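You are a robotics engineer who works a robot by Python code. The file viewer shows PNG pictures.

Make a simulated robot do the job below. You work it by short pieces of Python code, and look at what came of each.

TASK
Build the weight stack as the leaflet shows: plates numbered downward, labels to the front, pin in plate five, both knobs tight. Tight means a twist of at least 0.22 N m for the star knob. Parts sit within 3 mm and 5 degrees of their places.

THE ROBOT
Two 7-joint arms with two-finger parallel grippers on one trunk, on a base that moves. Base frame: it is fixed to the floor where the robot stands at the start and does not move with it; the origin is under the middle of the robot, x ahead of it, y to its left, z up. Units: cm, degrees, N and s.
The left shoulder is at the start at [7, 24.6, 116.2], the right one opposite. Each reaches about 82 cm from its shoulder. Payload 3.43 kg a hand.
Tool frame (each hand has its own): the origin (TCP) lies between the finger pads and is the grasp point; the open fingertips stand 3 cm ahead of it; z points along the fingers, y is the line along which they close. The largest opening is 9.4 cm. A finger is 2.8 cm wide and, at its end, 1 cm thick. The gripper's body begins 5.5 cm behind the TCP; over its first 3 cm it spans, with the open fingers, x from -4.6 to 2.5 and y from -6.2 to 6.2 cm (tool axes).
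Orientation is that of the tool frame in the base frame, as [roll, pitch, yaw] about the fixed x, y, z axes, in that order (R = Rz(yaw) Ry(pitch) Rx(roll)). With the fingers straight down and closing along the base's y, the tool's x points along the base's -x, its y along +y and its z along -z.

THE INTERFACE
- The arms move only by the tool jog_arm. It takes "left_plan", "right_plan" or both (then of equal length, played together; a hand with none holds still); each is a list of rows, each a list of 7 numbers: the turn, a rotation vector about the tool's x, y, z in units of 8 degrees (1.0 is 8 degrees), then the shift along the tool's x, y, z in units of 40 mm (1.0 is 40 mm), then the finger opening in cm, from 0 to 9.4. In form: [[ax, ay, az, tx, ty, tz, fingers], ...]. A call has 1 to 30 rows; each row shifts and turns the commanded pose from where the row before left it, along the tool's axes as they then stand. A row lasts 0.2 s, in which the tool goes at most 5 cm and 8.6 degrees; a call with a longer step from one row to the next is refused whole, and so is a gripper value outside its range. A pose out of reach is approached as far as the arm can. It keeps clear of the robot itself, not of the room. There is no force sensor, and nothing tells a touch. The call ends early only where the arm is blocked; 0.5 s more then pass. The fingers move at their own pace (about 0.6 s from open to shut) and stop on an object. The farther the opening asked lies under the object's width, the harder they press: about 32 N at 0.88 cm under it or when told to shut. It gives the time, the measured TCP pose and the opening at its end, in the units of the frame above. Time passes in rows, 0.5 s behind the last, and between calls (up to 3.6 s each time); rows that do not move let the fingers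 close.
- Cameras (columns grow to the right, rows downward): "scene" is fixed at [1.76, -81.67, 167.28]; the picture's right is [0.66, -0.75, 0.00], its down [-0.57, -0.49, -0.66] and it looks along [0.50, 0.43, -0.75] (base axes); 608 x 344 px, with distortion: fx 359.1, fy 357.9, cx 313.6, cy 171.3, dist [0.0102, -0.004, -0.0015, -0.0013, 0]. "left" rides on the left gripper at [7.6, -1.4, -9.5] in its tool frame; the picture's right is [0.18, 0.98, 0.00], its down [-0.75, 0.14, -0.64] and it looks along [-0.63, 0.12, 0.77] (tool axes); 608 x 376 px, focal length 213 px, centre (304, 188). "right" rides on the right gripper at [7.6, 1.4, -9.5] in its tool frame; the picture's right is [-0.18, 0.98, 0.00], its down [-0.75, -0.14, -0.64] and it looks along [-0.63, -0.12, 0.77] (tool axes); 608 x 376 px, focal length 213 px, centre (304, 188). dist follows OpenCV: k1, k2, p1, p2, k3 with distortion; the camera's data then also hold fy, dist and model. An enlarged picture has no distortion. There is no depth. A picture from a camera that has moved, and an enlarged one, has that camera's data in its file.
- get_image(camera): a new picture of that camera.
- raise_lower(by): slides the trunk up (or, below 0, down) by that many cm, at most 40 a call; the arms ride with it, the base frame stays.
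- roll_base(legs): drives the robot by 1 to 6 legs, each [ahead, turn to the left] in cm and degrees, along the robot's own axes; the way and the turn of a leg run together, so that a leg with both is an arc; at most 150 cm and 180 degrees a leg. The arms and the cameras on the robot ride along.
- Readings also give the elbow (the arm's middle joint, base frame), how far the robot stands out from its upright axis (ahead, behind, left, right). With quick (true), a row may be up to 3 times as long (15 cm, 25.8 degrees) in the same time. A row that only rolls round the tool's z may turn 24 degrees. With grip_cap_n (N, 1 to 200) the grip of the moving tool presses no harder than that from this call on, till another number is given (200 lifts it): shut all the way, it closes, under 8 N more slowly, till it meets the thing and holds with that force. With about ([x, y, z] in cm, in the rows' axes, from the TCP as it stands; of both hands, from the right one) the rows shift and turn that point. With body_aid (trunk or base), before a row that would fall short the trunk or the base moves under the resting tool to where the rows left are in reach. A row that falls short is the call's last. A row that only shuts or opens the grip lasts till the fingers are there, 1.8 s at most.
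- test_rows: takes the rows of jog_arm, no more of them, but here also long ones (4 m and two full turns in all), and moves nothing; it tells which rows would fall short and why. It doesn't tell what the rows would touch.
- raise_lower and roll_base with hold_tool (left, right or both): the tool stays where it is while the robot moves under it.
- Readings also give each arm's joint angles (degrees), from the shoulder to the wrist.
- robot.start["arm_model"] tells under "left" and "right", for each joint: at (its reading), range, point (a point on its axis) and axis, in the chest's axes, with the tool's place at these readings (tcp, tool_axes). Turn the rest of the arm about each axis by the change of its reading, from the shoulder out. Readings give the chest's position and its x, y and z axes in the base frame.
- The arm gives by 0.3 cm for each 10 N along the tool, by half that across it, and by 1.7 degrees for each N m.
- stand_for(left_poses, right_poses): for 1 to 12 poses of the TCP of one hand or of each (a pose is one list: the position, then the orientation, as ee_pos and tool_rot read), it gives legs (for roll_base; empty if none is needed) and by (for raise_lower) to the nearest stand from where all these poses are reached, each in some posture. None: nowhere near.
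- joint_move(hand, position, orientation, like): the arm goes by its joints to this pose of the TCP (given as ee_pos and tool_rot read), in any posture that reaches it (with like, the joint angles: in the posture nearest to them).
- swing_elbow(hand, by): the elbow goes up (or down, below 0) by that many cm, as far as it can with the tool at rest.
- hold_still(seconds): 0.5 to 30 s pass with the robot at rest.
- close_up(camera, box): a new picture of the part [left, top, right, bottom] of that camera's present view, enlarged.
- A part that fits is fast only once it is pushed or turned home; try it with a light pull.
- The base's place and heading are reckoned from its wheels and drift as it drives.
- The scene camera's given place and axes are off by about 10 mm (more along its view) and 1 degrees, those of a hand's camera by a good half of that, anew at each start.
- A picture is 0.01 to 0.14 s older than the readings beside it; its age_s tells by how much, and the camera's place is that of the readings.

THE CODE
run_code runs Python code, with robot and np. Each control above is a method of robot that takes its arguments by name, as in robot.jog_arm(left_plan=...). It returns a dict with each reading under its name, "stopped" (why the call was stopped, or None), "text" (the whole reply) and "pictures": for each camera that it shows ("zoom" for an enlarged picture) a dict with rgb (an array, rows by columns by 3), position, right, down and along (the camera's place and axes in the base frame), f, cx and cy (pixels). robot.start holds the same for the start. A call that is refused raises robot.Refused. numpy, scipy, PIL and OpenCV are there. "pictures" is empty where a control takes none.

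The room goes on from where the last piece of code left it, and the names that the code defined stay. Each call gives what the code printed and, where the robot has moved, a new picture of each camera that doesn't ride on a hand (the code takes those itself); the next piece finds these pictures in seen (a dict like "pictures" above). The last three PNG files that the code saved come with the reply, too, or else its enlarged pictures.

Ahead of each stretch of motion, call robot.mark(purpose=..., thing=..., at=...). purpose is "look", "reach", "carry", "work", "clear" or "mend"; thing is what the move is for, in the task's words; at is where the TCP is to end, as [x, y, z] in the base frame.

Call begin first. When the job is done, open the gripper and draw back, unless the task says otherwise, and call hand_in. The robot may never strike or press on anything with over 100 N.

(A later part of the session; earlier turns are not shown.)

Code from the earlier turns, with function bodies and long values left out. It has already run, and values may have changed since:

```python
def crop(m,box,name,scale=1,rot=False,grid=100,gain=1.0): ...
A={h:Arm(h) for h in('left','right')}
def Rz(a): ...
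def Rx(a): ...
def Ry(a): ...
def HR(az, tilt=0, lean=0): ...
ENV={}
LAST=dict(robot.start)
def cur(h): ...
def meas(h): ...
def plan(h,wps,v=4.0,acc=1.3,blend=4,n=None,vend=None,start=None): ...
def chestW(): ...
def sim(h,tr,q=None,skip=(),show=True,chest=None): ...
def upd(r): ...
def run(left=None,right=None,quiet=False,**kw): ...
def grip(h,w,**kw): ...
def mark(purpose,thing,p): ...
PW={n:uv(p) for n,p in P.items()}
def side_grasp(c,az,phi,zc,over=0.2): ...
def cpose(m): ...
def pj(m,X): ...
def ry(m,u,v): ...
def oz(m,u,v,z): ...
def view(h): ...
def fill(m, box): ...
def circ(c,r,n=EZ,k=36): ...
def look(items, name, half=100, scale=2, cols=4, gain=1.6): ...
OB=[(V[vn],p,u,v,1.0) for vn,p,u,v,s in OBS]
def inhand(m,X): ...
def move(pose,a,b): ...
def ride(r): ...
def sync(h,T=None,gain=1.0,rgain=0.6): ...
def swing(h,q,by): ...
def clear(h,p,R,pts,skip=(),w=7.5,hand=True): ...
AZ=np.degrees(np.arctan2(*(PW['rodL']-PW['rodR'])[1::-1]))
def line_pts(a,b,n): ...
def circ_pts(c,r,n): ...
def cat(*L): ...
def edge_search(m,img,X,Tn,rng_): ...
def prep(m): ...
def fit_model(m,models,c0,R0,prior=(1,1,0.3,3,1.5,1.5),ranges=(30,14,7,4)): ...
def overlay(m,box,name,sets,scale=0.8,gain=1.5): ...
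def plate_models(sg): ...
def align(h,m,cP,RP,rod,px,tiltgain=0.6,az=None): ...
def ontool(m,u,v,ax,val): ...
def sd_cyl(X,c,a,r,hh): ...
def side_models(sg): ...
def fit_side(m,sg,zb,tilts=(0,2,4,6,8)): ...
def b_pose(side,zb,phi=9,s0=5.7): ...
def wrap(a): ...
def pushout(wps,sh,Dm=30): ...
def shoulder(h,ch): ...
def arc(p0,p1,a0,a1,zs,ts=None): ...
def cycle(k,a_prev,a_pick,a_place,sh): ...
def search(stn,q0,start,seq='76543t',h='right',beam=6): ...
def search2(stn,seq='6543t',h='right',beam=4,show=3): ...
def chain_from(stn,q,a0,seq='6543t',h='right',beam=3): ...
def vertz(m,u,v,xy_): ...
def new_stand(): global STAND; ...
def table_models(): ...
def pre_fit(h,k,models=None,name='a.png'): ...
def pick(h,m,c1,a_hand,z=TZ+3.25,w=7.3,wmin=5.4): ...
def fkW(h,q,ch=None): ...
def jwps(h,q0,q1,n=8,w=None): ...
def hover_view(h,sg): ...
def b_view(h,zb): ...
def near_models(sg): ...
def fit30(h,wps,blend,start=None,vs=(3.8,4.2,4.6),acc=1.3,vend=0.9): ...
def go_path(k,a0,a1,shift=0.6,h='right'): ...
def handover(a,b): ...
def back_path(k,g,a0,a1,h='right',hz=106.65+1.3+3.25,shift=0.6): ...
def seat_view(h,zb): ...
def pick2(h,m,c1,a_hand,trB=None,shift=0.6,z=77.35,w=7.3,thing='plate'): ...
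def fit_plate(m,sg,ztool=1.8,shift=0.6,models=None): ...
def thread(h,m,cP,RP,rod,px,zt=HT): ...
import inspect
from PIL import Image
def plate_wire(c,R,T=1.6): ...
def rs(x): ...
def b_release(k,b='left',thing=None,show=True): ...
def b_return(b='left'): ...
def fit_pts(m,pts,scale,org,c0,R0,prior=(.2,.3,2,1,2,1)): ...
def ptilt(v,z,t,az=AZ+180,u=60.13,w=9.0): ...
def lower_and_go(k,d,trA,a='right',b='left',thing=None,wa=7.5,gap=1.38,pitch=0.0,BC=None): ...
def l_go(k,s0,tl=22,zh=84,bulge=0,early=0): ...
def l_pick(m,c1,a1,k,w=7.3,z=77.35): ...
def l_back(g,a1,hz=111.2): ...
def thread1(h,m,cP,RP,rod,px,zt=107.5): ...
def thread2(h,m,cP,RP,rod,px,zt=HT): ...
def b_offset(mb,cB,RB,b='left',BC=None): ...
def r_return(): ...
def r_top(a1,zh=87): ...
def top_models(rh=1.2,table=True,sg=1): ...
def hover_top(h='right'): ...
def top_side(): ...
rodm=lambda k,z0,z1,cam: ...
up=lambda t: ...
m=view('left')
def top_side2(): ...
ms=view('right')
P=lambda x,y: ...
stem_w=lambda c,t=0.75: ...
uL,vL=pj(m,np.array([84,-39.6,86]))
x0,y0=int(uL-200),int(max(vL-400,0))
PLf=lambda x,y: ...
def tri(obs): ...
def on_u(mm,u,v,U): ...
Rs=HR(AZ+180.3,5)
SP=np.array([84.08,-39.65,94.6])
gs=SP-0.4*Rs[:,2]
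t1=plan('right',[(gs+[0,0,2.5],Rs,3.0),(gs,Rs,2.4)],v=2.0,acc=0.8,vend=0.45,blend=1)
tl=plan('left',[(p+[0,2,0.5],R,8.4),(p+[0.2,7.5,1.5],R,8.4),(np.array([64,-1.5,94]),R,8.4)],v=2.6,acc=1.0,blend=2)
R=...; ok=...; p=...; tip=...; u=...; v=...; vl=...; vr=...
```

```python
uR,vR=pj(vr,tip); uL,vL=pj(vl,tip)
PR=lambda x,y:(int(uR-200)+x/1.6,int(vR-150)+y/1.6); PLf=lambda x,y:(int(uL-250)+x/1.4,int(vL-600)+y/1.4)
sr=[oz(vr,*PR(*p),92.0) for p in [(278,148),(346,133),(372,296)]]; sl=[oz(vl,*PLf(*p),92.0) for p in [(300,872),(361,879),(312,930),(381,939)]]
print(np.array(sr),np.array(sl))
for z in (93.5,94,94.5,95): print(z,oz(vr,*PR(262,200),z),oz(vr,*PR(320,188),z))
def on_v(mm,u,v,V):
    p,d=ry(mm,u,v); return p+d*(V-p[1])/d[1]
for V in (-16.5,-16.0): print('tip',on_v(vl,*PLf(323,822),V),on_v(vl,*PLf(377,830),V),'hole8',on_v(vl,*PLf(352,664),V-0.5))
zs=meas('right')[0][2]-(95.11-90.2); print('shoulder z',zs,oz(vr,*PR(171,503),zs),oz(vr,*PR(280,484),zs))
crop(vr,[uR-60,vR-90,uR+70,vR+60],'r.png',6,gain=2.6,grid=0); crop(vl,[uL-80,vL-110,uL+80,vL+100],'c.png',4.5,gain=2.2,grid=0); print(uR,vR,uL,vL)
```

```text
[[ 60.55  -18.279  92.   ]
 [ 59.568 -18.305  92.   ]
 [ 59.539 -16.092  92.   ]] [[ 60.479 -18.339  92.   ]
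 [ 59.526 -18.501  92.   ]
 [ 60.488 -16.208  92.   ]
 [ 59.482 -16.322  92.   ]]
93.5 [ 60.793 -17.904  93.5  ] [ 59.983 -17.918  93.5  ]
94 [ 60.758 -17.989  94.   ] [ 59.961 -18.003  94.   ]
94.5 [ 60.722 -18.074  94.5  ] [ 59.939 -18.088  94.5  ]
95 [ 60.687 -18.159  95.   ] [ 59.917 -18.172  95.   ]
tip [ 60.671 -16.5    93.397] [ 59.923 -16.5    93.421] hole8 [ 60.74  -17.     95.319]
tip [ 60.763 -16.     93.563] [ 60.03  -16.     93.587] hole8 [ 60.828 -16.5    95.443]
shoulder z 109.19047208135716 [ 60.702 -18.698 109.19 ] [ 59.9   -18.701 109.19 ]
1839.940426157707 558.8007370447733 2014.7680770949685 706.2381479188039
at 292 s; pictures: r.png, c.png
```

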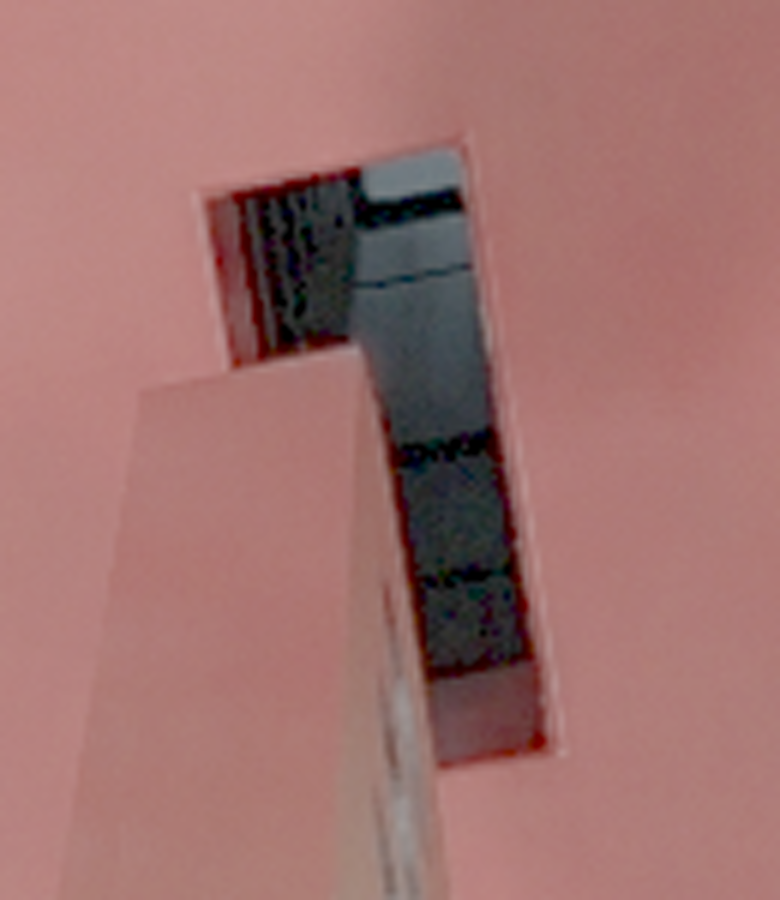

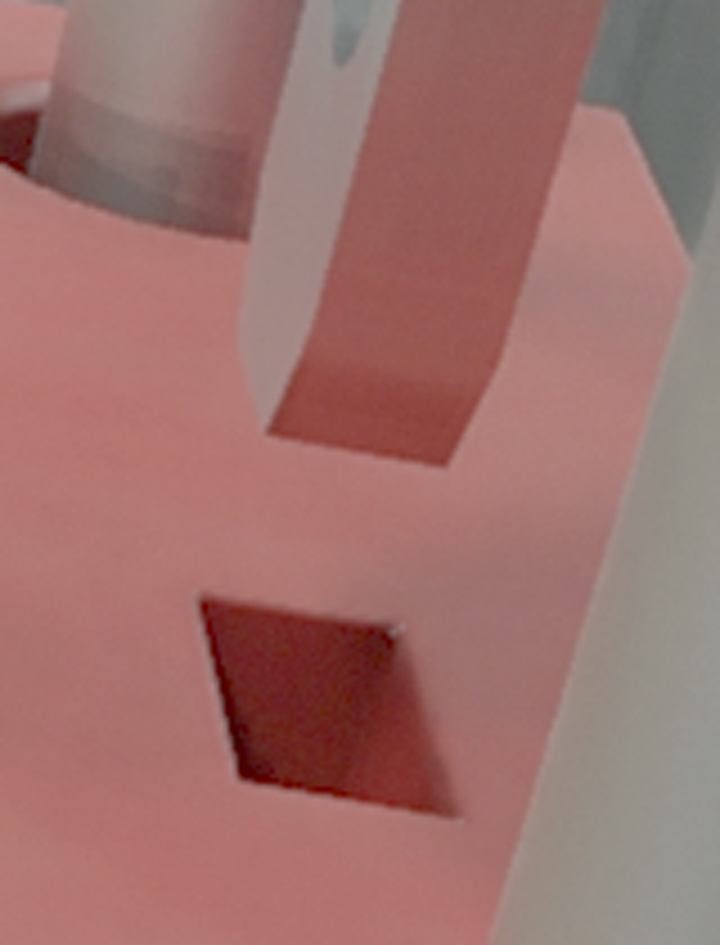

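```python
locTip=inhand(vr,np.array([60.36,-17.0,93.4])); locSh=inhand(vr,np.array([60.30,-16.9,109.19]))
p,R=cur('right'); D=Rx(0.2)@Ry(0.1)
run(right=[(p+[-0.2,-0.2,-0.5],D@R,0),(p+[-0.28,-0.27,-1.0],D@R,0)])
def stem_look(z=92.3):
    global vr,vl,PR,PLf
    vr=view('right'); vl=view('left'); c=np.array([60.07,-17.17,z])
    uR,vR=np.round(pj(vr,c)); fill(vr,[uR-100,vR-100,uR+100,vR+100]); uL,vL=np.round(pj(vl,c)); fill(vl,[uL-100,vL-120,uL+100,vL+80])
    a=crop(vr,[uR-70,vR-90,uR+70,vR+90],'r.png',4,gain=2.0,grid=0); b=crop(vl,[uL-80,vL-110,uL+80,vL+70],'r.png',4,gain=2.0,grid=0)
    Image.fromarray(np.hstack([a,b])).save('r.png')
    PR=lambda x,y:(uR-70+x/4,vR-90+y/4); PLf=lambda x,y:(uL-80+(x-560)/4,vL-110+y/4)
    p,R=vr['T']; print('tip',p+R@locTip,'sh',p+R@locSh)
stem_look()
```

```text
right at [ 60.07 -17.21 113.18] dp [0.25 0.18 0.18] dr [-0.    0.1  -0.13] w 0.76 q [ 112.   32.   90.  123.  -30. -115.   39.] el [ 58. -49. 131.]
chest [ 26.9 -12.  121.8] t 292.4
tip [ 59.988 -17.331  92.456] sh [ 60.021 -17.281 108.246]
at 292 s; pictures: scene, r.png
```

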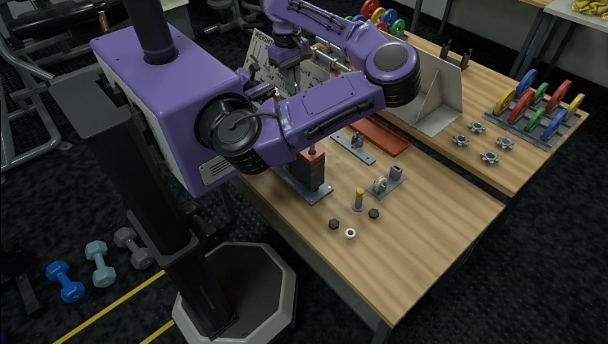

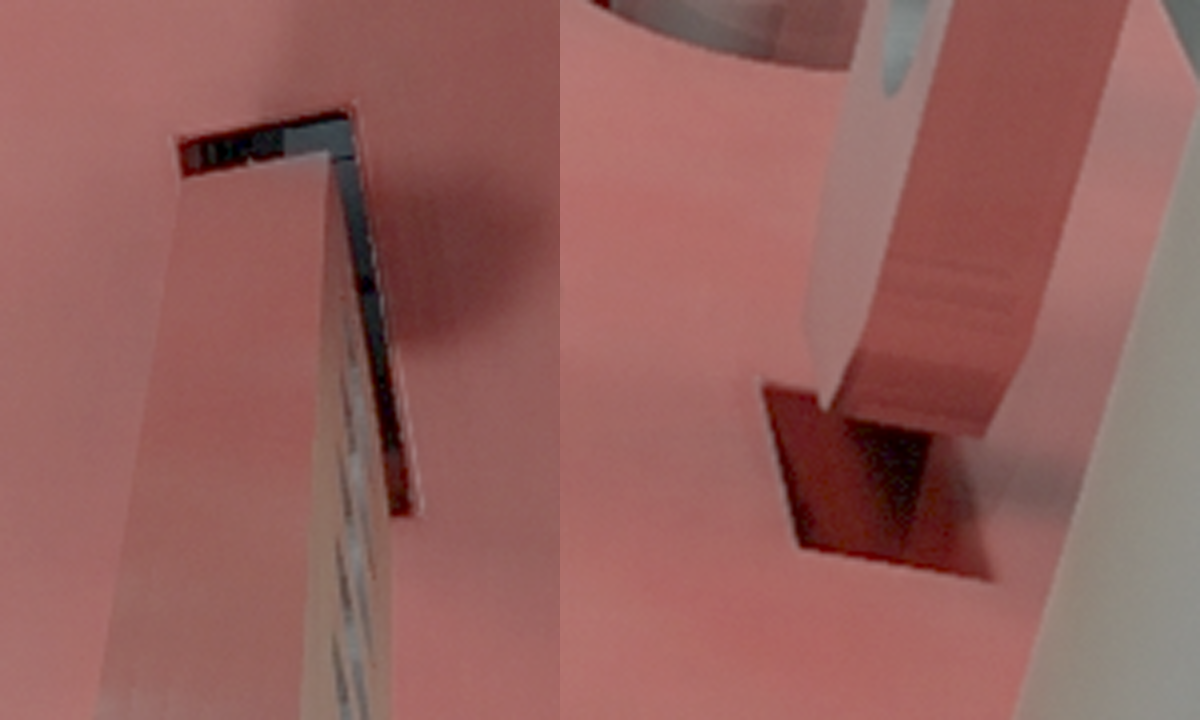

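```python
print('slot',[oz(vr,*PR(*p),92.0).round(2) for p in [(175,138),(355,104),(418,515)]],'stem',[oz(vr,*PR(*p),93.15).round(2) for p in [(183,178),(329,151)]])
print('slot',[oz(vl,*PLf(*p),92.0).round(2) for p in [(762,381),(799,548),(996,582)]],'tip',[on_v(vl,*PLf(*p),-16.65).round(2) for p in [(830,413),(984,437)]])
```

```text
slot [array([ 60.46, -18.36,  92.  ]), array([ 59.45, -18.36,  92.  ]), array([ 59.44, -16.15,  92.  ])] stem [array([ 60.38, -18.35,  93.15]), array([ 59.58, -18.35,  93.15])]
slot [array([ 60.49, -18.49,  92.  ]), array([ 60.48, -16.34,  92.  ]), array([ 59.49, -16.35,  92.  ])] tip [array([ 60.45, -16.65,  92.57]), array([ 59.68, -16.65,  92.59])]
at 292 s; pictures: none, as the robot has not moved
```

```python
p,R=cur('right'); z0=meas('right')[0][2]
tr=plan('right',[(p+[0.0,0.05,-0.8],),(p+[0.0,0.08,-4.2],)],v=0.8,acc=0.4,blend=0.3)
ok=run(right=tr,grip_cap_n=16)
def stem_check():
    global vr,vl
    vr=view('right'); vl=view('left'); p,R=vr['T']; sh=p+R@locSh; print('tip',p+R@locTip,'sh',sh)
    W=np.vstack([line_pts((0.4*a,1.8*b,0),(0.4*a,1.8*b,3),8)[0] for a in (-1,1) for b in (-1,1)]+[line_pts((-.4,-1.8,0),(.4,-1.8,0),6)[0]])+sh
    u,v=pj(vr,sh); fill(vr,[u-150,v-200,u+150,v+200]); overlay(vr,[u-200,v-250,u+200,v+250],'r.png',[(W,(255,0,0))],1.4)
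    Hs=np.vstack([circ(sh+[0.4,0,-2.8-1.6*k],0.42,(1,0,0)) for k in range(8) if sh[2]-2.8-1.6*k>92.2]+[W])
    u,v=pj(vl,np.array([60.07,-17.17,92])); fill(vl,[u-100,v-500,u+200,v+80]); overlay(vl,[u-200,v-500,u+250,v+100],'c.png',[(Hs,(0,255,0))],1.17)
    Image.fromarray(np.hstack([np.array(Image.open('r.png'))[:700],np.array(Image.open('c.png'))[:700]])).save('b.png'); import os; os.remove('r.png'); os.remove('c.png')
stem_check()
```

```text
right at [ 60.01 -17.06 108.8 ] dp [0.19 0.24 0.  ] dr [-0.    0.1  -0.13] w 0.77 q [ 107.   32.   87.  125.  -38. -111.   39.] el [ 59. -49. 129.]
chest [ 26.7 -12.  121.6] t 294.1
tip [ 60.013 -17.152  88.104] sh [ 60.032 -17.135 103.894]
at 294 s; pictures: scene, b.png
```

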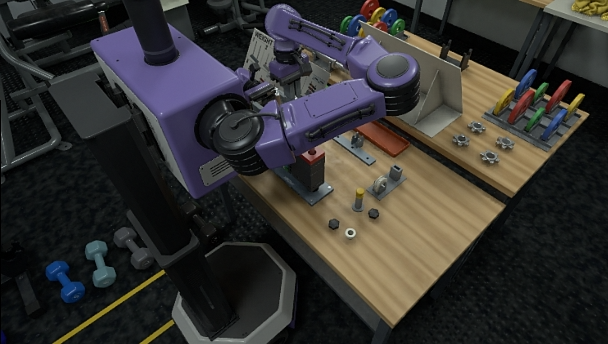

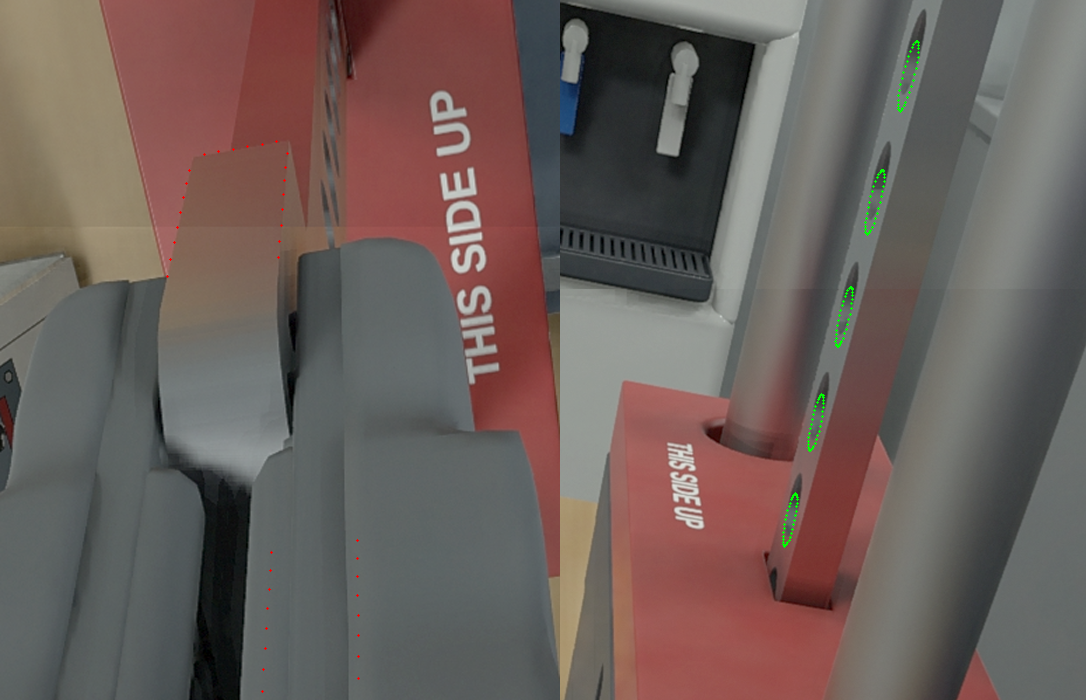

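```python
p,R=cur('right')
ok=run(right=plan('right',[(p+[0.04,0,-6.2],)],v=1.1,acc=0.55))
dz=meas('right')[0][2]-cur('right')[0][2]
if ok and dz<0.3:
    ok=run(right=plan('right',[(p+[0.06,0,-11.6],)],v=1.1,acc=0.55,vend=0.4))
stem_check() if False else None
vr=view('right'); vl=view('left'); p_,R_=vr['T']; sh=p_+R_@locSh; print('sh',sh)
W=np.vstack([line_pts((0.4*a,1.8*b,0),(0.4*a,1.8*b,3),8)[0] for a in (-1,1) for b in (-1,1)]+[line_pts((-.4,-1.8,0),(.4,-1.8,0),6)[0]])+sh
u,v=pj(vr,sh); fill(vr,[u-150,v-200,u+150,v+200]); overlay(vr,[u-200,v-250,u+200,v+250],'r.png',[(W,(255,0,0))],1.4)
u,v=pj(vl,np.array([60.07,-17.17,92])); fill(vl,[u-100,v-300,u+200,v+80]); overlay(vl,[u-200,v-400,u+250,v+100],'c.png',[(W,(0,255,0))],1.6)
```

```text
right at [ 60.05 -17.23 102.94] dp [0.19 0.07 0.34] dr [ 0.2   0.1  -0.13] w 0.77 q [  97.   31.   83.  126.  -52. -108.   39.] el [ 60. -49. 125.]
chest [ 26.6 -11.8 122.2] t 296.1
sh [ 60.044 -17.25   97.974]
at 296 s; pictures: scene, r.png, c.png
```

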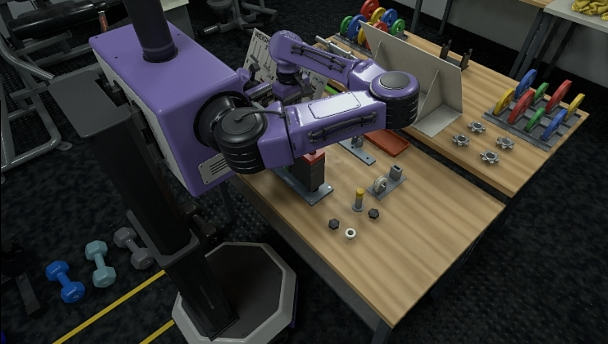

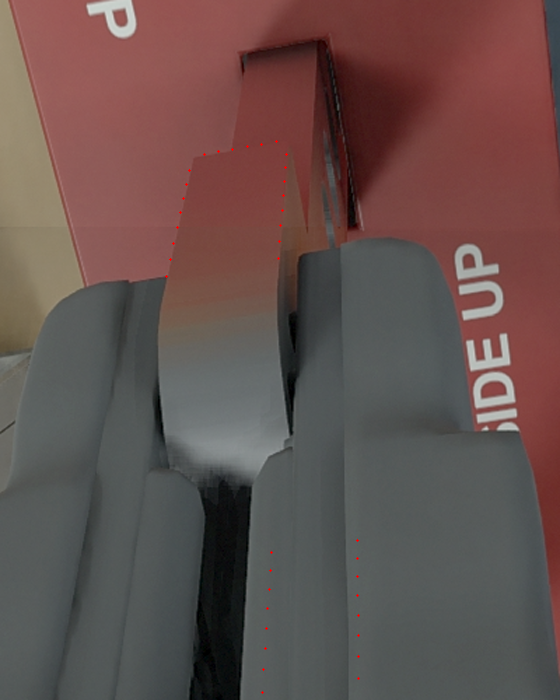

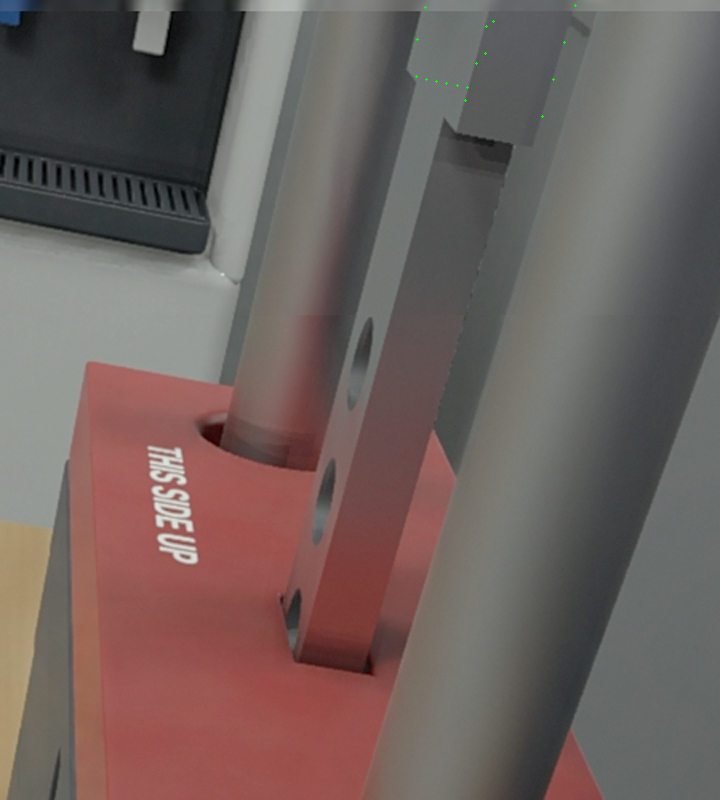

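```python
p1,R=cur('right'); zb=meas('right')[0][2]
ok=run(right=[(p1+[0.03,0.02,-0.25],R,0),(p1+[0.03,0.04,-0.5],R,0)]); print('moved',meas('right')[0][2]-zb)
vl=view('left'); u,v=pj(vl,np.array([60.07,-17.17,92])); fill(vl,[u-100,v-300,u+200,v+80]); _=crop(vl,[u-200,v-400,u+250,v+100],'c.png',1.6,gain=1.5,grid=0)
```

```text
right at [ 60.03 -17.05 102.24] dp [0.15 0.21 0.14] dr [ 0.1   0.1  -0.23] w 0.77 q [  96.   31.   83.  126.  -53. -107.   39.] el [ 60. -49. 125.]
chest [ 26.6 -11.8 122.2] t 297.1
moved -0.7000000000000028
at 297 s; pictures: scene, c.png
```

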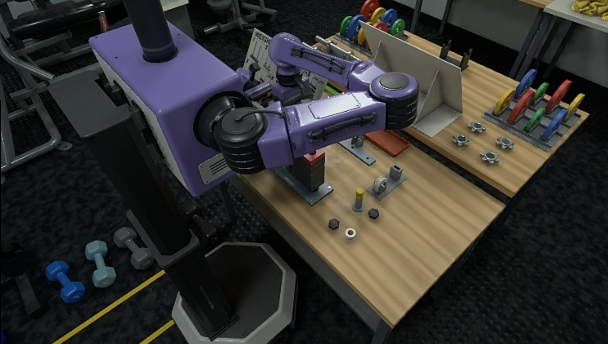

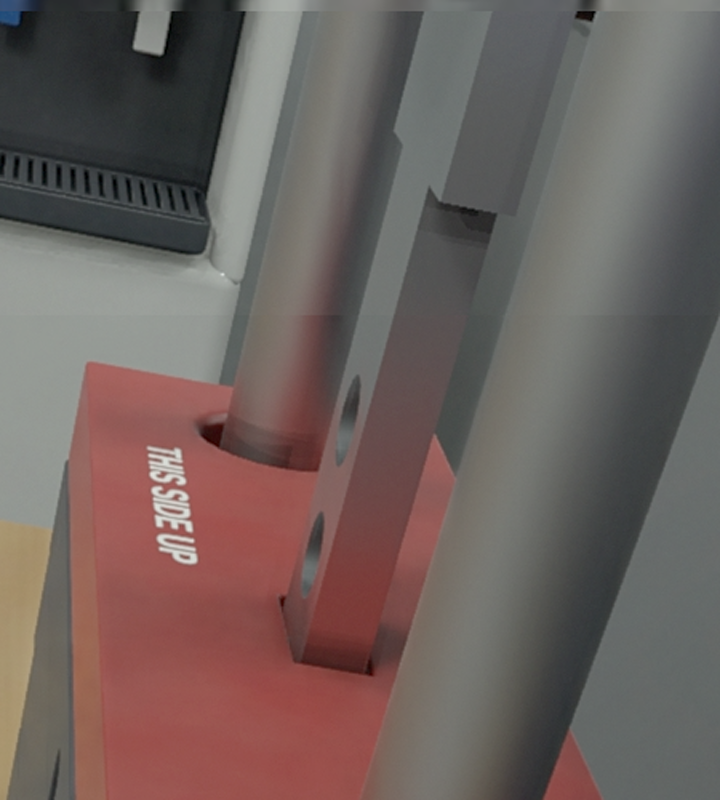

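```python
p1,R=cur('right')
ok=run(right=plan('right',[(np.r_[p1[:2]+[0.04,0],96.7],)],v=1.1,acc=0.55,vend=0.3))
vr=view('right'); vl=view('left'); p_,R_=vr['T']; sh=p_+R_@locSh; print('sh',sh)
W=np.vstack([line_pts((0.4*a,1.8*b,0),(0.4*a,1.8*b,3),8)[0] for a in (-1,1) for b in (-1,1)]+[line_pts((-.4,-1.8,0),(.4,-1.8,0),6)[0]])+sh
u,v=pj(vr,sh); fill(vr,[u-150,v-200,u+150,v+200]); overlay(vr,[u-200,v-250,u+200,v+250],'r.png',[(W,(255,0,0))],1.4)
u,v=pj(vl,np.array([60.07,-17.17,92])); fill(vl,[u-100,v-200,u+200,v+80]); _=crop(vl,[u-150,v-200,u+150,v+100],'c.png',2.4,gain=1.8,grid=0)
```

```text
right at [ 60.15 -17.24  96.85] dp [0.22 0.03 0.15] dr [-0.    0.2  -0.24] w 0.77 q [  90.   30.   79.  125.  -63. -104.   37.] el [ 60. -49. 121.]
chest [ 26.8 -11.9 121.9] t 299.0
sh [ 60.095 -17.171  91.973]
at 299 s; pictures: scene, r.png, c.png
```

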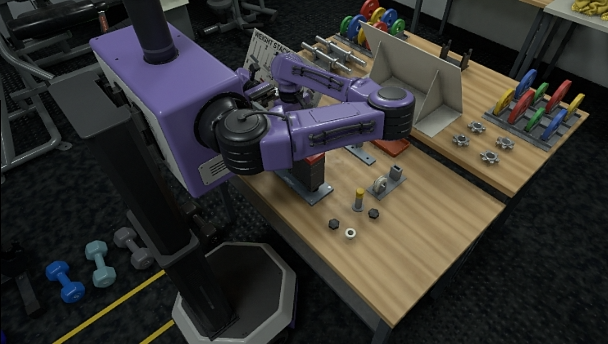

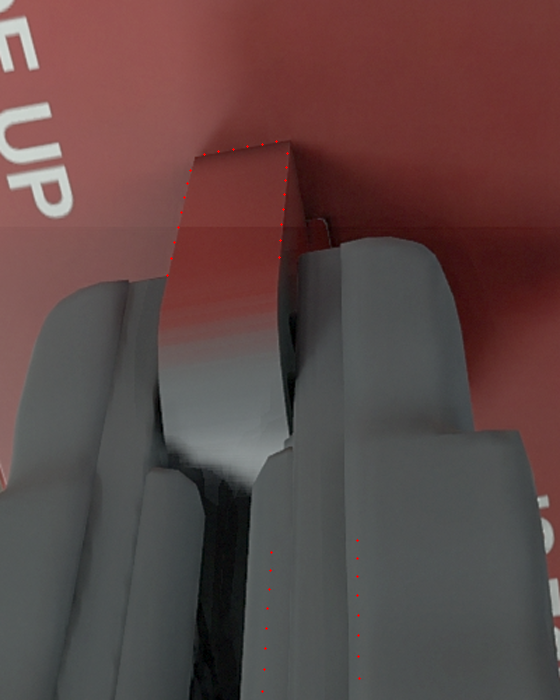

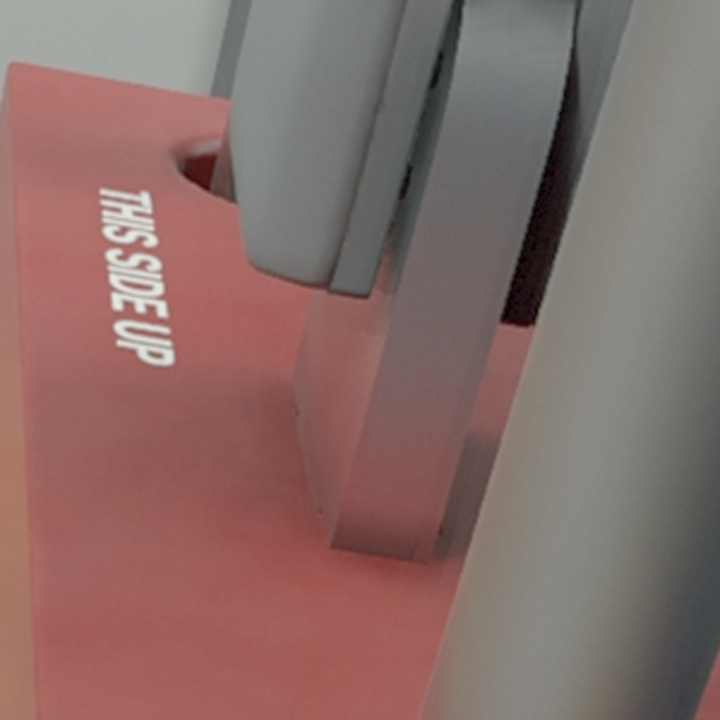

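```python
sc=view('scene')
look([(sc,'bush',PW['bush'],[1.6,.875]),(sc,'knob1',PW['knob1'],1.75),(sc,'pin',PW['pin']-[0,0,2],0),(sc,'knob2',PW['knob2'],1.75)],'b.png',half=60,scale=3)
X=ENV['leaf'][0]; print(X.min(0),X.max(0),len(X),ENV['leaf'][1])
print([(i,o[0]['cam'],o[1]) for i,o in enumerate(OB) if o[1] in('bush2','leafTL','standC')])
ob=[o for o in OB if o[1]=='bush2']
for i,o in enumerate(ob[:2]):
    mm=o[0]; s=mm['f']/1280; print(mm['cam'],cpose(mm)[0],s,mm['rgb'].shape); crop(mm,[o[2]-700*s,o[3]-450*s,o[2]+700*s,o[3]+450*s],'cr'[i]+'.png',0.7/s,grid=0)
```

```text
[68.13  -7.902 74.13 ] [ 83.247  34.251 100.428] 1075 0.2
[(74, 'scene', 'standC'), (75, 'right', 'standC'), (126, 'scene', 'leafTL'), (130, 'left', 'bush2'), (132, 'left', 'leafTL'), (142, 'left', 'standC'), (164, 'left', 'standC')]
left [ 92.497  13.711 122.292] 0.9998437500000001 (2256, 3648, 3)
at 299 s; pictures: b.png, c.png
```

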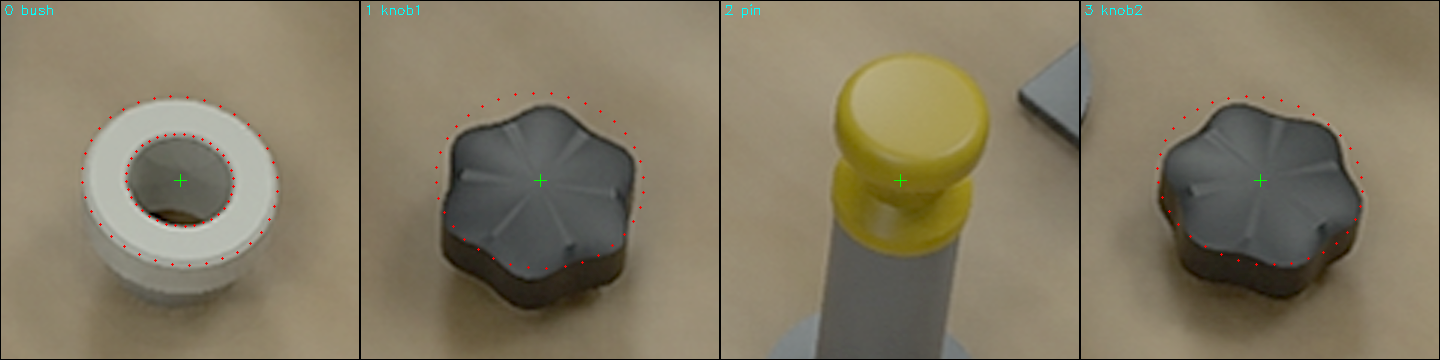

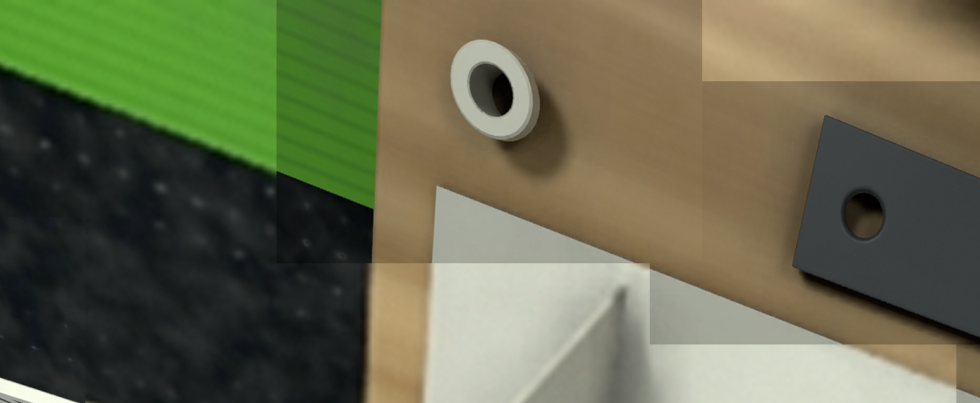

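```python
mm=ob[0][0]; _=crop(mm,[0,0,3648,2256],'c.png',0.36,grid=0)
u,v=ob[0][2:4]; x0,y0=u-700,v-450
print('table edge',oz(mm,int(x0)+382/0.7,max(int(y0),0)+5/0.7,74.1),oz(mm,int(x0)+367/0.7,max(int(y0),0)+400/0.7,74.1),'base corner',oz(mm,int(x0)+437/0.7,max(int(y0),0)+186/0.7,74.2),'gusset',oz(mm,int(x0)+625/0.7,max(int(y0),0)+287/0.7,74.2))
ENV['gusset']=(np.array([[u_,25.3,z_] for u_ in np.arange(69,86.1,1.5) for z_ in np.arange(74.3,95,1.5) if z_<=74.3+(86-u_)*2.6 and z_<=74.3+(u_-68.3)*1.79]),0.2)
B2=np.array([91.29,31.56,76.37]); ch0=chestW(); res=[]
for zc in (100,104,108,112):
  for az in (270,290,310,330):
    for phi in (25,35,45):
      for under in (0,1):
        p,R=side_grasp(B2,az,phi,75.4)
        if under: R=R@Rz(180)
        w=p-19*R[:,2]; sh=shoulder('left',(np.r_[ch0[0][:2],zc],ch0[1])); D=np.linalg.norm(w-sh)
        if D<60.8 and not under: res.append((round(D,1),zc,az,phi,clear('left',p,R,np.array([sh,sh,sh,(sh+w)/2,w,w,w]),w=5)[:2]))
for r in sorted(res): print(r)
```

```text
table edge [92.459 36.833 74.1  ] [76.593 36.804 74.1  ] base corner [86.899 34.236 74.2  ] gusset [85.885 25.795 74.2  ]
code13:19: RuntimeWarning: invalid value encountered in divide
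  d=b-a; t=np.clip((X-a)@d/(d@d),0,1); return np.linalg.norm(X-a-t[:,None]*d,axis=1)
(np.float64(51.8), 100, 330, 25, [(38.97, 'rodR', 'up'), (nan, 'rodR', 'fore')])
(np.float64(52.0), 100, 330, 35, [(38.92, 'rodR', 'up'), (nan, 'rodR', 'fore')])
(np.float64(52.7), 100, 330, 45, [(38.77, 'rodR', 'up'), (nan, 'rodR', 'fore')])
(np.float64(52.9), 104, 330, 35, [(38.92, 'rodR', 'up'), (nan, 'rodR', 'fore')])
(np.float64(53.0), 104, 330, 25, [(38.97, 'rodR', 'up'), (nan, 'rodR', 'fore')])
(np.float64(53.5), 104, 330, 45, [(38.77, 'rodR', 'up'), (nan, 'rodR', 'fore')])
(np.float64(54.2), 108, 330, 35, [(38.93, 'rodR', 'up'), (nan, 'rodR', 'fore')])
(np.float64(54.5), 108, 330, 25, [(39.0, 'rodR', 'up'), (nan, 'rodR', 'fore')])
(np.float64(54.5), 108, 330, 45, [(38.78, 'rodR', 'up'), (nan, 'rodR', 'fore')])
(np.float64(55.7), 112, 330, 35, [(39.15, 'rodR', 'up'), (nan, 'rodR', 'fore')])
(np.float64(55.8), 112, 330, 45, [(38.96, 'rodR', 'up'), (nan, 'rodR', 'fore')])
(np.float64(56.3), 112, 330, 25, [(39.25, 'rodR', 'up'), (nan, 'rodR', 'fore')])
(np.float64(57.4), 100, 310, 45, [(38.88, 'rodR', 'up'), (nan, 'rodR', 'fore')])
(np.float64(57.5), 100, 310, 35, [(38.96, 'rodR', 'up'), (nan, 'rodR', 'fore')])
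(np.float64(58.0), 100, 310, 25, [(38.97, 'rodR', 'up'), (nan, 'rodR', 'fore')])
(np.float64(58.1), 104, 310, 45, [(38.88, 'rodR', 'up'), (nan, 'rodR', 'fore')])
(np.float64(58.4), 104, 310, 35, [(38.96, 'rodR', 'up'), (nan, 'rodR', 'fore')])
(np.float64(59.0), 108, 310, 45, [(38.89, 'rodR', 'up'), (nan, 'rodR', 'fore')])
(np.float64(59.1), 104, 310, 25, [(38.97, 'rodR', 'up'), (nan, 'rodR', 'fore')])
(np.float64(59.5), 108, 310, 35, [(38.99, 'rodR', 'up'), (nan, 'rodR', 'fore')])
(np.float64(60.2), 112, 310, 45, [(39.12, 'rodR', 'up'), (nan, 'rodR', 'fore')])
(np.float64(60.5), 108, 310, 25, [(39.01, 'rodR', 'up'), (nan, 'rodR', 'fore')])
at 299 s; pictures: c.png
```

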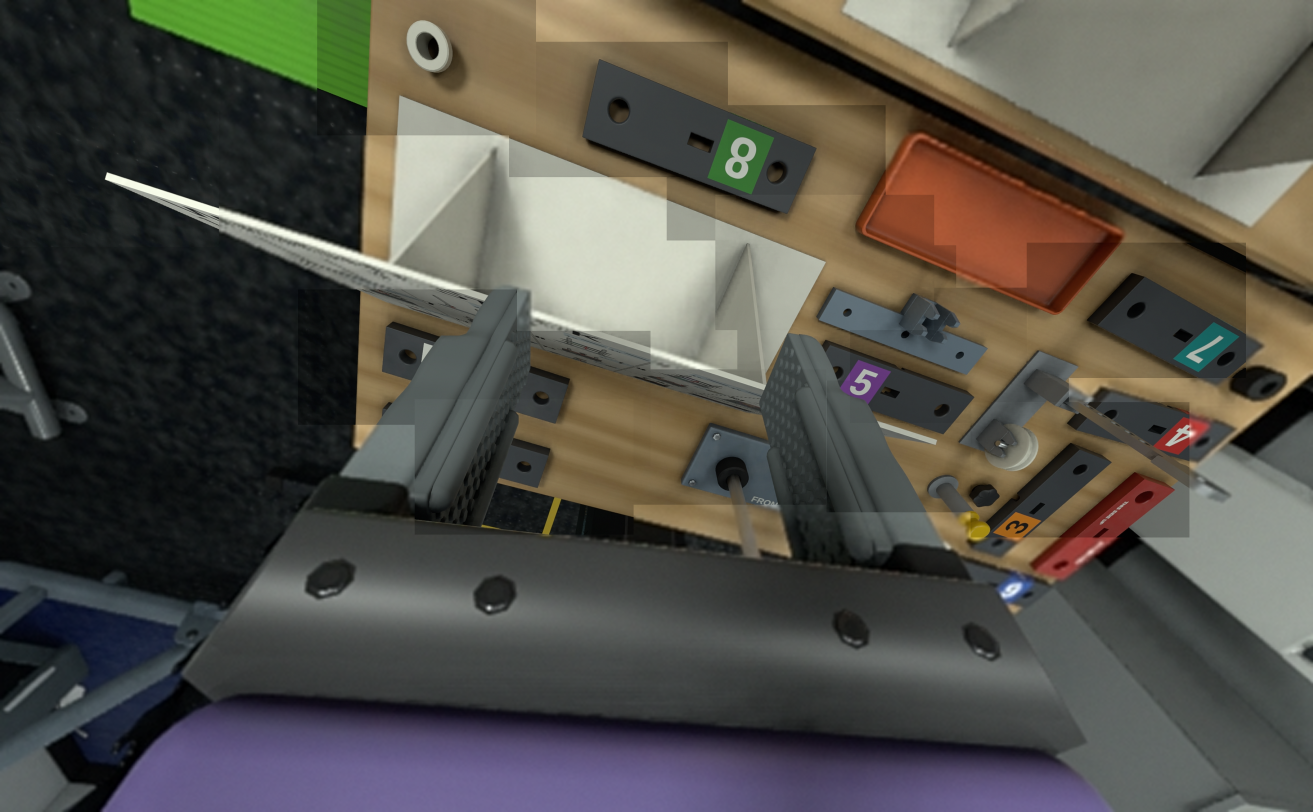

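```python
res=[]; ql=np.array(LAST['left_joint angles'],float); rgl=A['left'].rng
for du,hd in ((0,0),(10,0),(10,-10),(0,-15)):
 for zc in (104,112,121):
  for az in (280,295,310,325):
    for phi in (25,35,45):
        p,R=side_grasp(B2,az,phi,75.4); o=np.array([26.8+du,-12,zc]); Rb=Rz(hd)
        w=p-19*R[:,2]; D=np.linalg.norm(w-shoulder('left',(o,Rb)))
        if D>60: continue
        q,e,pts=A['left'].ik((p-o)@Rb,Rb.T@R,ql,150)
        if e>0.05: continue
        c=clear('left',p,R,pts@Rb.T+o,w=5)
        res.append((du,hd,zc,az,phi,round(float(D),1),c[0],c[1],q.round()))
for r in res:
    if r[6][0]>1.5: print(r)
```

```text
sset', 'fing'), (5.41, 'leaf', 'fore'), array([  50.,   64.,  130.,   60.,   87.,  103., -126.]))
(10, 0, 104, 295, 25, 56.5, (5.0, 'gusset', 'fing'), (8.34, 'leaf', 'body2'), array([  32.,   68.,  140.,   62.,  118.,   88., -123.]))
(10, 0, 104, 295, 35, 55.0, (4.94, 'gusset', 'fing'), (7.36, 'leaf', 'body2'), array([  34.,   71.,  139.,   68.,  109.,   84., -113.]))
(10, 0, 104, 295, 45, 53.7, (4.83, 'gusset', 'fing'), (5.95, 'leaf', 'fore'), array([  38.,   72.,  137.,   73.,   98.,   83., -104.]))
(10, 0, 104, 310, 25, 51.9, (4.67, 'gusset', 'fing'), (5.79, 'leaf', 'body2'), array([  15.,   79.,  146.,   79.,  140.,   59., -112.]))
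(10, 0, 104, 310, 35, 50.8, (4.67, 'gusset', 'fing'), (5.38, 'leaf', 'wrist'), array([ 19.,  80., 146.,  83., 123.,  58., -96.]))
(10, 0, 104, 310, 45, 50.1, (3.52, 'leaf', 'wrist'), (4.52, 'leaf', 'fore'), array([ 26.,  79., 144.,  85., 104.,  63., -82.]))
(10, 0, 104, 325, 35, 46.6, (1.6, 'leaf', 'wrist'), (2.49, 'leaf', 'flange'), array([  9.,  90., 147.,  95., 138.,  32., -81.]))
(10, 0, 112, 280, 45, 59.4, (5.02, 'gusset', 'fing'), (5.15, 'leaf', 'fore'), array([  48.,   57.,  125.,   49.,   91.,   98., -133.]))
(10, 0, 112, 295, 25, 59.6, (5.0, 'gusset', 'fing'), (7.77, 'leaf', 'fore'), array([  34.,   59.,  134.,   47.,  117.,   90., -135.]))
(10, 0, 112, 295, 35, 57.7, (4.94, 'gusset', 'fing'), (7.21, 'leaf', 'fore'), array([  35.,   63.,  133.,   57.,  111.,   82., -123.]))
(10, 0, 112, 295, 45, 56.0, (4.83, 'gusset', 'fing'), (5.66, 'leaf', 'fore'), array([  37.,   66.,  130.,   64.,  102.,   77., -111.]))
(10, 0, 112, 310, 25, 55.2, (4.67, 'gusset', 'fing'), (5.79, 'leaf', 'body2'), array([  18.,   68.,  141.,   68.,  137.,   62., -120.]))
(10, 0, 112, 310, 35, 53.7, (4.67, 'gusset', 'fing'), (5.38, 'leaf', 'wrist'), array([  22.,   72.,  137.,   73.,  126.,   57., -105.]))
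(10, 0, 112, 310, 45, 52.6, (3.52, 'leaf', 'wrist'), (4.42, 'leaf', 'fore'), array([ 29.,  73., 133.,  77., 109.,  57., -90.]))
(10, 0, 112, 325, 25, 50.9, (2.82, 'leaf', 'wrist'), (3.39, 'leaf', 'flange'), array([   5.,   76.,  145.,   83.,  161.,   35., -117.]))
(10, 0, 112, 325, 35, 49.7, (1.6, 'leaf', 'wrist'), (2.49, 'leaf', 'flange'), array([ 14.,  79., 139.,  86., 138.,  31., -90.]))
(10, 0, 121, 295, 45, 59.9, (4.82, 'leaf', 'fore'), (4.83, 'gusset', 'fing'), array([  39.,   54.,  125.,   46.,  105.,   76., -123.]))
(10, 0, 121, 310, 25, 60.0, (4.67, 'gusset', 'fing'), (5.79, 'leaf', 'body2'), array([  24.,   53.,  136.,   45.,  132.,   70., -134.]))
(10, 0, 121, 310, 35, 58.1, (4.67, 'gusset', 'fing'), (5.38, 'leaf', 'wrist'), array([  25.,   59.,  132.,   55.,  126.,   60., -119.]))
(10, 0, 121, 310, 45, 56.6, (3.52, 'leaf', 'wrist'), (4.1, 'leaf', 'fore'), array([  30.,   62.,  127.,   62.,  114.,   54., -102.]))
(10, 0, 121, 325, 25, 56.0, (2.82, 'leaf', 'wrist'), (3.39, 'leaf', 'flange'), array([  10.,   60.,  142.,   65.,  152.,   43., -125.]))
(10, 0, 121, 325, 35, 54.4, (1.6, 'leaf', 'wrist'), (2.49, 'leaf', 'flange'), array([  16.,   65.,  134.,   71.,  140.,   35., -105.]))
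(10, -10, 104, 280, 25, 59.0, (5.52, 'gusset', 'fing'), (5.79, 'leaf', 'fore'), array([  24.,   73.,  146.,   51.,  110.,  112., -146.]))
(10, -10, 104, 280, 35, 56.9, (5.25, 'gusset', 'fing'), (6.38, 'leaf', 'fore'), array([  21.,   79.,  147.,   61.,  110.,  102., -136.]))
(10, -10, 104, 280, 45, 54.9, (5.02, 'gusset', 'fing'), (6.19, 'leaf', 'fore'), array([  21.,   83.,  147.,   69.,  106.,   94., -127.]))
(10, -10, 104, 295, 25, 54.8, (5.0, 'gusset', 'fing'), (8.34, 'leaf', 'body2'), array([   1.,   90.,  147.,   69.,  152.,   81., -138.]))
(10, -10, 104, 295, 35, 53.1, (4.94, 'gusset', 'fing'), (7.36, 'leaf', 'body2'), array([   1.,   95.,  147.,   75.,  147.,   73., -128.]))
(10, -10, 104, 295, 45, 51.6, (4.83, 'gusset', 'fing'), (5.93, 'leaf', 'fore'), array([   5.,   97.,  147.,   81.,  136.,   68., -115.]))
(10, -10, 104, 310, 25, 50.3, (4.67, 'gusset', 'fing'), (5.79, 'leaf', 'body2'), array([  75.,   99.,   72.,   85.,  164.,   58., -128.]))
(10, -10, 104, 310, 35, 49.0, (4.67, 'gusset', 'fing'), (5.38, 'leaf', 'wrist'), array([  38.,  101.,  108.,   89.,  159.,   52., -117.]))
(10, -10, 104, 310, 45, 48.0, (3.52, 'leaf', 'wrist'), (4.34, 'leaf', 'fore'), array([  13.,  105.,  133.,   91.,  152.,   47., -104.]))
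(10, -10, 104, 325, 25, 45.6, (2.82, 'leaf', 'wrist'), (3.39, 'leaf', 'flange'), array([  95.,  109.,   57.,   98.,  162.,   36., -112.]))
(10, -10, 104, 325, 35, 44.7, (1.6, 'leaf', 'wrist'), (2.49, 'leaf', 'flange'), array([ 61., 106.,  88., 100., 158.,  31., -99.]))
(10, -10, 112, 280, 35, 59.5, (5.25, 'gusset', 'fing'), (5.33, 'leaf', 'fore'), array([  26.,   68.,  140.,   48.,  106.,  102., -144.]))
(10, -10, 112, 280, 45, 57.2, (5.02, 'gusset', 'fing'), (5.66, 'leaf', 'fore'), array([  23.,   74.,  142.,   59.,  103.,   91., -132.]))
(10, -10, 112, 295, 25, 57.9, (5.0, 'gusset', 'fing'), (8.29, 'leaf', 'fore'), array([   8.,   73.,  147.,   56.,  136.,   85., -140.]))
(10, -10, 112, 295, 35, 55.9, (4.94, 'gusset', 'fing'), (7.36, 'leaf', 'body2'), array([   6.,   79.,  147.,   65.,  133.,   75., -129.]))
(10, -10, 112, 295, 45, 54.0, (4.83, 'gusset', 'fing'), (5.83, 'leaf', 'fore'), array([   6.,   83.,  147.,   72.,  125.,   68., -117.]))
(10, -10, 112, 310, 35, 51.9, (4.67, 'gusset', 'fing'), (5.38, 'leaf', 'wrist'), array([  79.,   91.,   61.,   79.,  164.,   51., -127.]))
(10, -10, 112, 310, 45, 50.6, (3.52, 'leaf', 'wrist'), (4.37, 'leaf', 'fore'), array([  -4.,   94.,  145.,   84.,  151.,   44., -109.]))
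(10, -10, 112, 325, 35, 48.0, (1.6, 'leaf', 'wrist'), (2.49, 'leaf', 'flange'), array([ 100.,  100.,   43.,   91.,  164.,   30., -111.]))
(10, -10, 121, 295, 45, 58.0, (4.83, 'gusset', 'fing'), (5.2, 'leaf', 'fore'), array([  17.,   69.,  137.,   56.,  120.,   70., -125.]))
(10, -10, 121, 310, 25, 58.6, (4.67, 'gusset', 'fing'), (5.79, 'leaf', 'body2'), array([   3.,   66.,  143.,   53.,  153.,   67., -142.]))
(10, -10, 121, 310, 35, 56.5, (4.67, 'gusset', 'fing'), (5.38, 'leaf', 'wrist'), array([   2.,   72.,  143.,   63.,  148.,   55., -128.]))
(10, -10, 121, 310, 45, 54.8, (3.52, 'leaf', 'wrist'), (4.2, 'leaf', 'fore'), array([   5.,   76.,  140.,   69.,  136.,   47., -111.]))
(0, -15, 104, 295, 35, 59.5, (4.94, 'gusset', 'fing'), (6.23, 'leaf', 'fore'), array([  30.,   73.,  146.,   48.,  110.,   92., -123.]))
(0, -15, 104, 295, 45, 58.3, (4.83, 'gusset', 'fing'), (4.83, 'leaf', 'fore'), array([  31.,   75.,  147.,   54.,  100.,   89., -113.]))
(0, -15, 104, 310, 25, 56.3, (4.67, 'gusset', 'fing'), (5.79, 'leaf', 'body2'), array([  45.,   87.,  104.,   63.,  164.,   65., -127.]))
(0, -15, 104, 310, 35, 55.3, (4.67, 'gusset', 'fing'), (5.38, 'leaf', 'wrist'), array([  33.,   89.,  121.,   68.,  146.,   60., -110.]))
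(0, -15, 104, 310, 45, 54.6, (3.52, 'leaf', 'wrist'), (4.11, 'leaf', 'fore'), array([ 15.,  88., 147.,  70., 124.,  62., -94.]))
(0, -15, 104, 325, 25, 51.6, (2.82, 'leaf', 'wrist'), (3.39, 'leaf', 'flange'), array([ 114.,  100.,   40.,   80.,  164.,   39., -110.]))
(0, -15, 104, 325, 35, 51.0, (1.6, 'leaf', 'wrist'), (2.49, 'leaf', 'flange'), array([ 66.,  96.,  86.,  82., 153.,  36., -94.]))
(0, -15, 112, 310, 25, 59.3, (4.67, 'gusset', 'fing'), (5.79, 'leaf', 'body2'), array([  13.,   70.,  145.,   49.,  145.,   70., -128.]))
(0, -15, 112, 310, 35, 57.9, (4.67, 'gusset', 'fing'), (5.38, 'leaf', 'wrist'), array([  13.,   75.,  146.,   56.,  135.,   63., -115.]))
(0, -15, 112, 310, 45, 56.9, (3.52, 'leaf', 'wrist'), (3.92, 'leaf', 'fore'), array([  16.,   76.,  146.,   61.,  119.,   61., -100.]))
(0, -15, 112, 325, 35, 53.9, (1.61, 'leaf', 'wrist'), (2.49, 'leaf', 'flange'), array([  -1.,   85.,  147.,   73.,  164.,   36., -109.]))
(0, -15, 121, 325, 25, 59.7, (2.82, 'leaf', 'wrist'), (3.39, 'leaf', 'flange'), array([   8.,   62.,  145.,   47.,  161.,   52., -131.]))
(0, -15, 121, 325, 35, 58.3, (1.6, 'leaf', 'wrist'), (2.49, 'leaf', 'flange'), array([  10.,   67.,  141.,   54.,  153.,   42., -115.]))
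at 299 s; pictures: none, as the robot has not moved
```

```python
np.set_printoptions(linewidth=170)
for du,hd in ((0,0),):
 for zc in (104,108,112,116):
  for az in (310,315,320,325):
    for phi in (25,32,40):
        p,R=side_grasp(B2,az,phi,75.4); o=np.array([26.8+du,-12,zc]); Rb=Rz(hd)
        w=p-19*R[:,2]; D=np.linalg.norm(w-shoulder('left',(o,Rb)))
        if D>59.5: continue
        q,e,pts=A['left'].ik((p-o)@Rb,Rb.T@R,ql,150)
        c=clear('left',p,R,pts@Rb.T+o,w=5)
        if e<0.05 and c[0][0]>2.3: print(zc,az,phi,round(float(D),1),c[0],c[1],q.round(),(pts[3]@Rb.T+o).round())
print(A['left'].rng.T)
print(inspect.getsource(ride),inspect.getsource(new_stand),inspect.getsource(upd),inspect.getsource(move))
```

```text
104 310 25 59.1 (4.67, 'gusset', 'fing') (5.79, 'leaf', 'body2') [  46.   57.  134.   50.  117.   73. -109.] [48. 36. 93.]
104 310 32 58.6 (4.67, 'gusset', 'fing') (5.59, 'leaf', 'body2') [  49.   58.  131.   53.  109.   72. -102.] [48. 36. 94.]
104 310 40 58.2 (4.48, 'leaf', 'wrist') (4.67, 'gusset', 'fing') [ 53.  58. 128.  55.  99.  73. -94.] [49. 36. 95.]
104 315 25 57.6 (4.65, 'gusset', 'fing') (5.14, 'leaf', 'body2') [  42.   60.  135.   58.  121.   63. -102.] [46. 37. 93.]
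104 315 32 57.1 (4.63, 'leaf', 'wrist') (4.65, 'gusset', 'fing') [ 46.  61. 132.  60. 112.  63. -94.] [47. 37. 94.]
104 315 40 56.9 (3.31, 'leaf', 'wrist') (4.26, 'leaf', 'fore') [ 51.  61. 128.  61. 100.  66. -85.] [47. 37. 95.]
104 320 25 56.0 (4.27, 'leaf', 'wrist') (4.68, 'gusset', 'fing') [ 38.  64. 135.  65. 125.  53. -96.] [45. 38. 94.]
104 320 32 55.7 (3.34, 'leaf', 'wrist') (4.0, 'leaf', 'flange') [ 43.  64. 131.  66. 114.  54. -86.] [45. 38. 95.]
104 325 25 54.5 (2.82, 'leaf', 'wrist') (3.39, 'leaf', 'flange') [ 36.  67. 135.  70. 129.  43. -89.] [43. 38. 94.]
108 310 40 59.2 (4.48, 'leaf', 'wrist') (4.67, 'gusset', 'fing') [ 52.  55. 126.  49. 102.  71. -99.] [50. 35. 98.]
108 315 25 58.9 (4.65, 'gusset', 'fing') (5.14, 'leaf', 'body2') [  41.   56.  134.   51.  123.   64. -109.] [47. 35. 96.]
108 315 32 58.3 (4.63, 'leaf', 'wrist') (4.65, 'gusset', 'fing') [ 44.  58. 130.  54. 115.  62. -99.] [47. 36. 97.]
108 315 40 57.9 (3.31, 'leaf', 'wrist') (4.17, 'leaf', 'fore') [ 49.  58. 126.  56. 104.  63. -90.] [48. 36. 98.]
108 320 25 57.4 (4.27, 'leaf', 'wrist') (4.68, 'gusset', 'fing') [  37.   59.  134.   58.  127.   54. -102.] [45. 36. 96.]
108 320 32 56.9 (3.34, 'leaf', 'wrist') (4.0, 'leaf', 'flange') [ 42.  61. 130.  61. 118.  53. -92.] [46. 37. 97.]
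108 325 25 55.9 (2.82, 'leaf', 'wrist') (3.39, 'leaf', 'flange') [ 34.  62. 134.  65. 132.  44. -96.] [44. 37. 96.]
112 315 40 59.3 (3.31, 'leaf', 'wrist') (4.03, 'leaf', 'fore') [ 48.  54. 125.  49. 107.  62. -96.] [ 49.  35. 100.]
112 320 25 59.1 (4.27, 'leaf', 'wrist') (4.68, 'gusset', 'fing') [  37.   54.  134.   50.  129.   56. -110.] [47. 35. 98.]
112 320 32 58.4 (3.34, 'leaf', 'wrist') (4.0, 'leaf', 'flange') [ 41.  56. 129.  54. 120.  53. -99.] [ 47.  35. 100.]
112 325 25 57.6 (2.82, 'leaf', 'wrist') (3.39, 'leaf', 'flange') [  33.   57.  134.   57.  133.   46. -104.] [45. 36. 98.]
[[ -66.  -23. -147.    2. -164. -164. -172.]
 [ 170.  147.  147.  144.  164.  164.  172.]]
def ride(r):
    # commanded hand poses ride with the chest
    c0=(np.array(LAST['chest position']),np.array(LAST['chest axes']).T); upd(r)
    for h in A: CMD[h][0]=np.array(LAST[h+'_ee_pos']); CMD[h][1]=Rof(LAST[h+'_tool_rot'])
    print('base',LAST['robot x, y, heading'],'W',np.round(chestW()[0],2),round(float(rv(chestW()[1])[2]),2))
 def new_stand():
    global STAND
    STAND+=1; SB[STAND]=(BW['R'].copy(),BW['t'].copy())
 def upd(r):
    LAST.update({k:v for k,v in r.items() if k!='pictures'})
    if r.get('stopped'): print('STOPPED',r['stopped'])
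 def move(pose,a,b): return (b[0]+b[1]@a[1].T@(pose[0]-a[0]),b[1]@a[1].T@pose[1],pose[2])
at 299 s; pictures: none, as the robot has not moved
```

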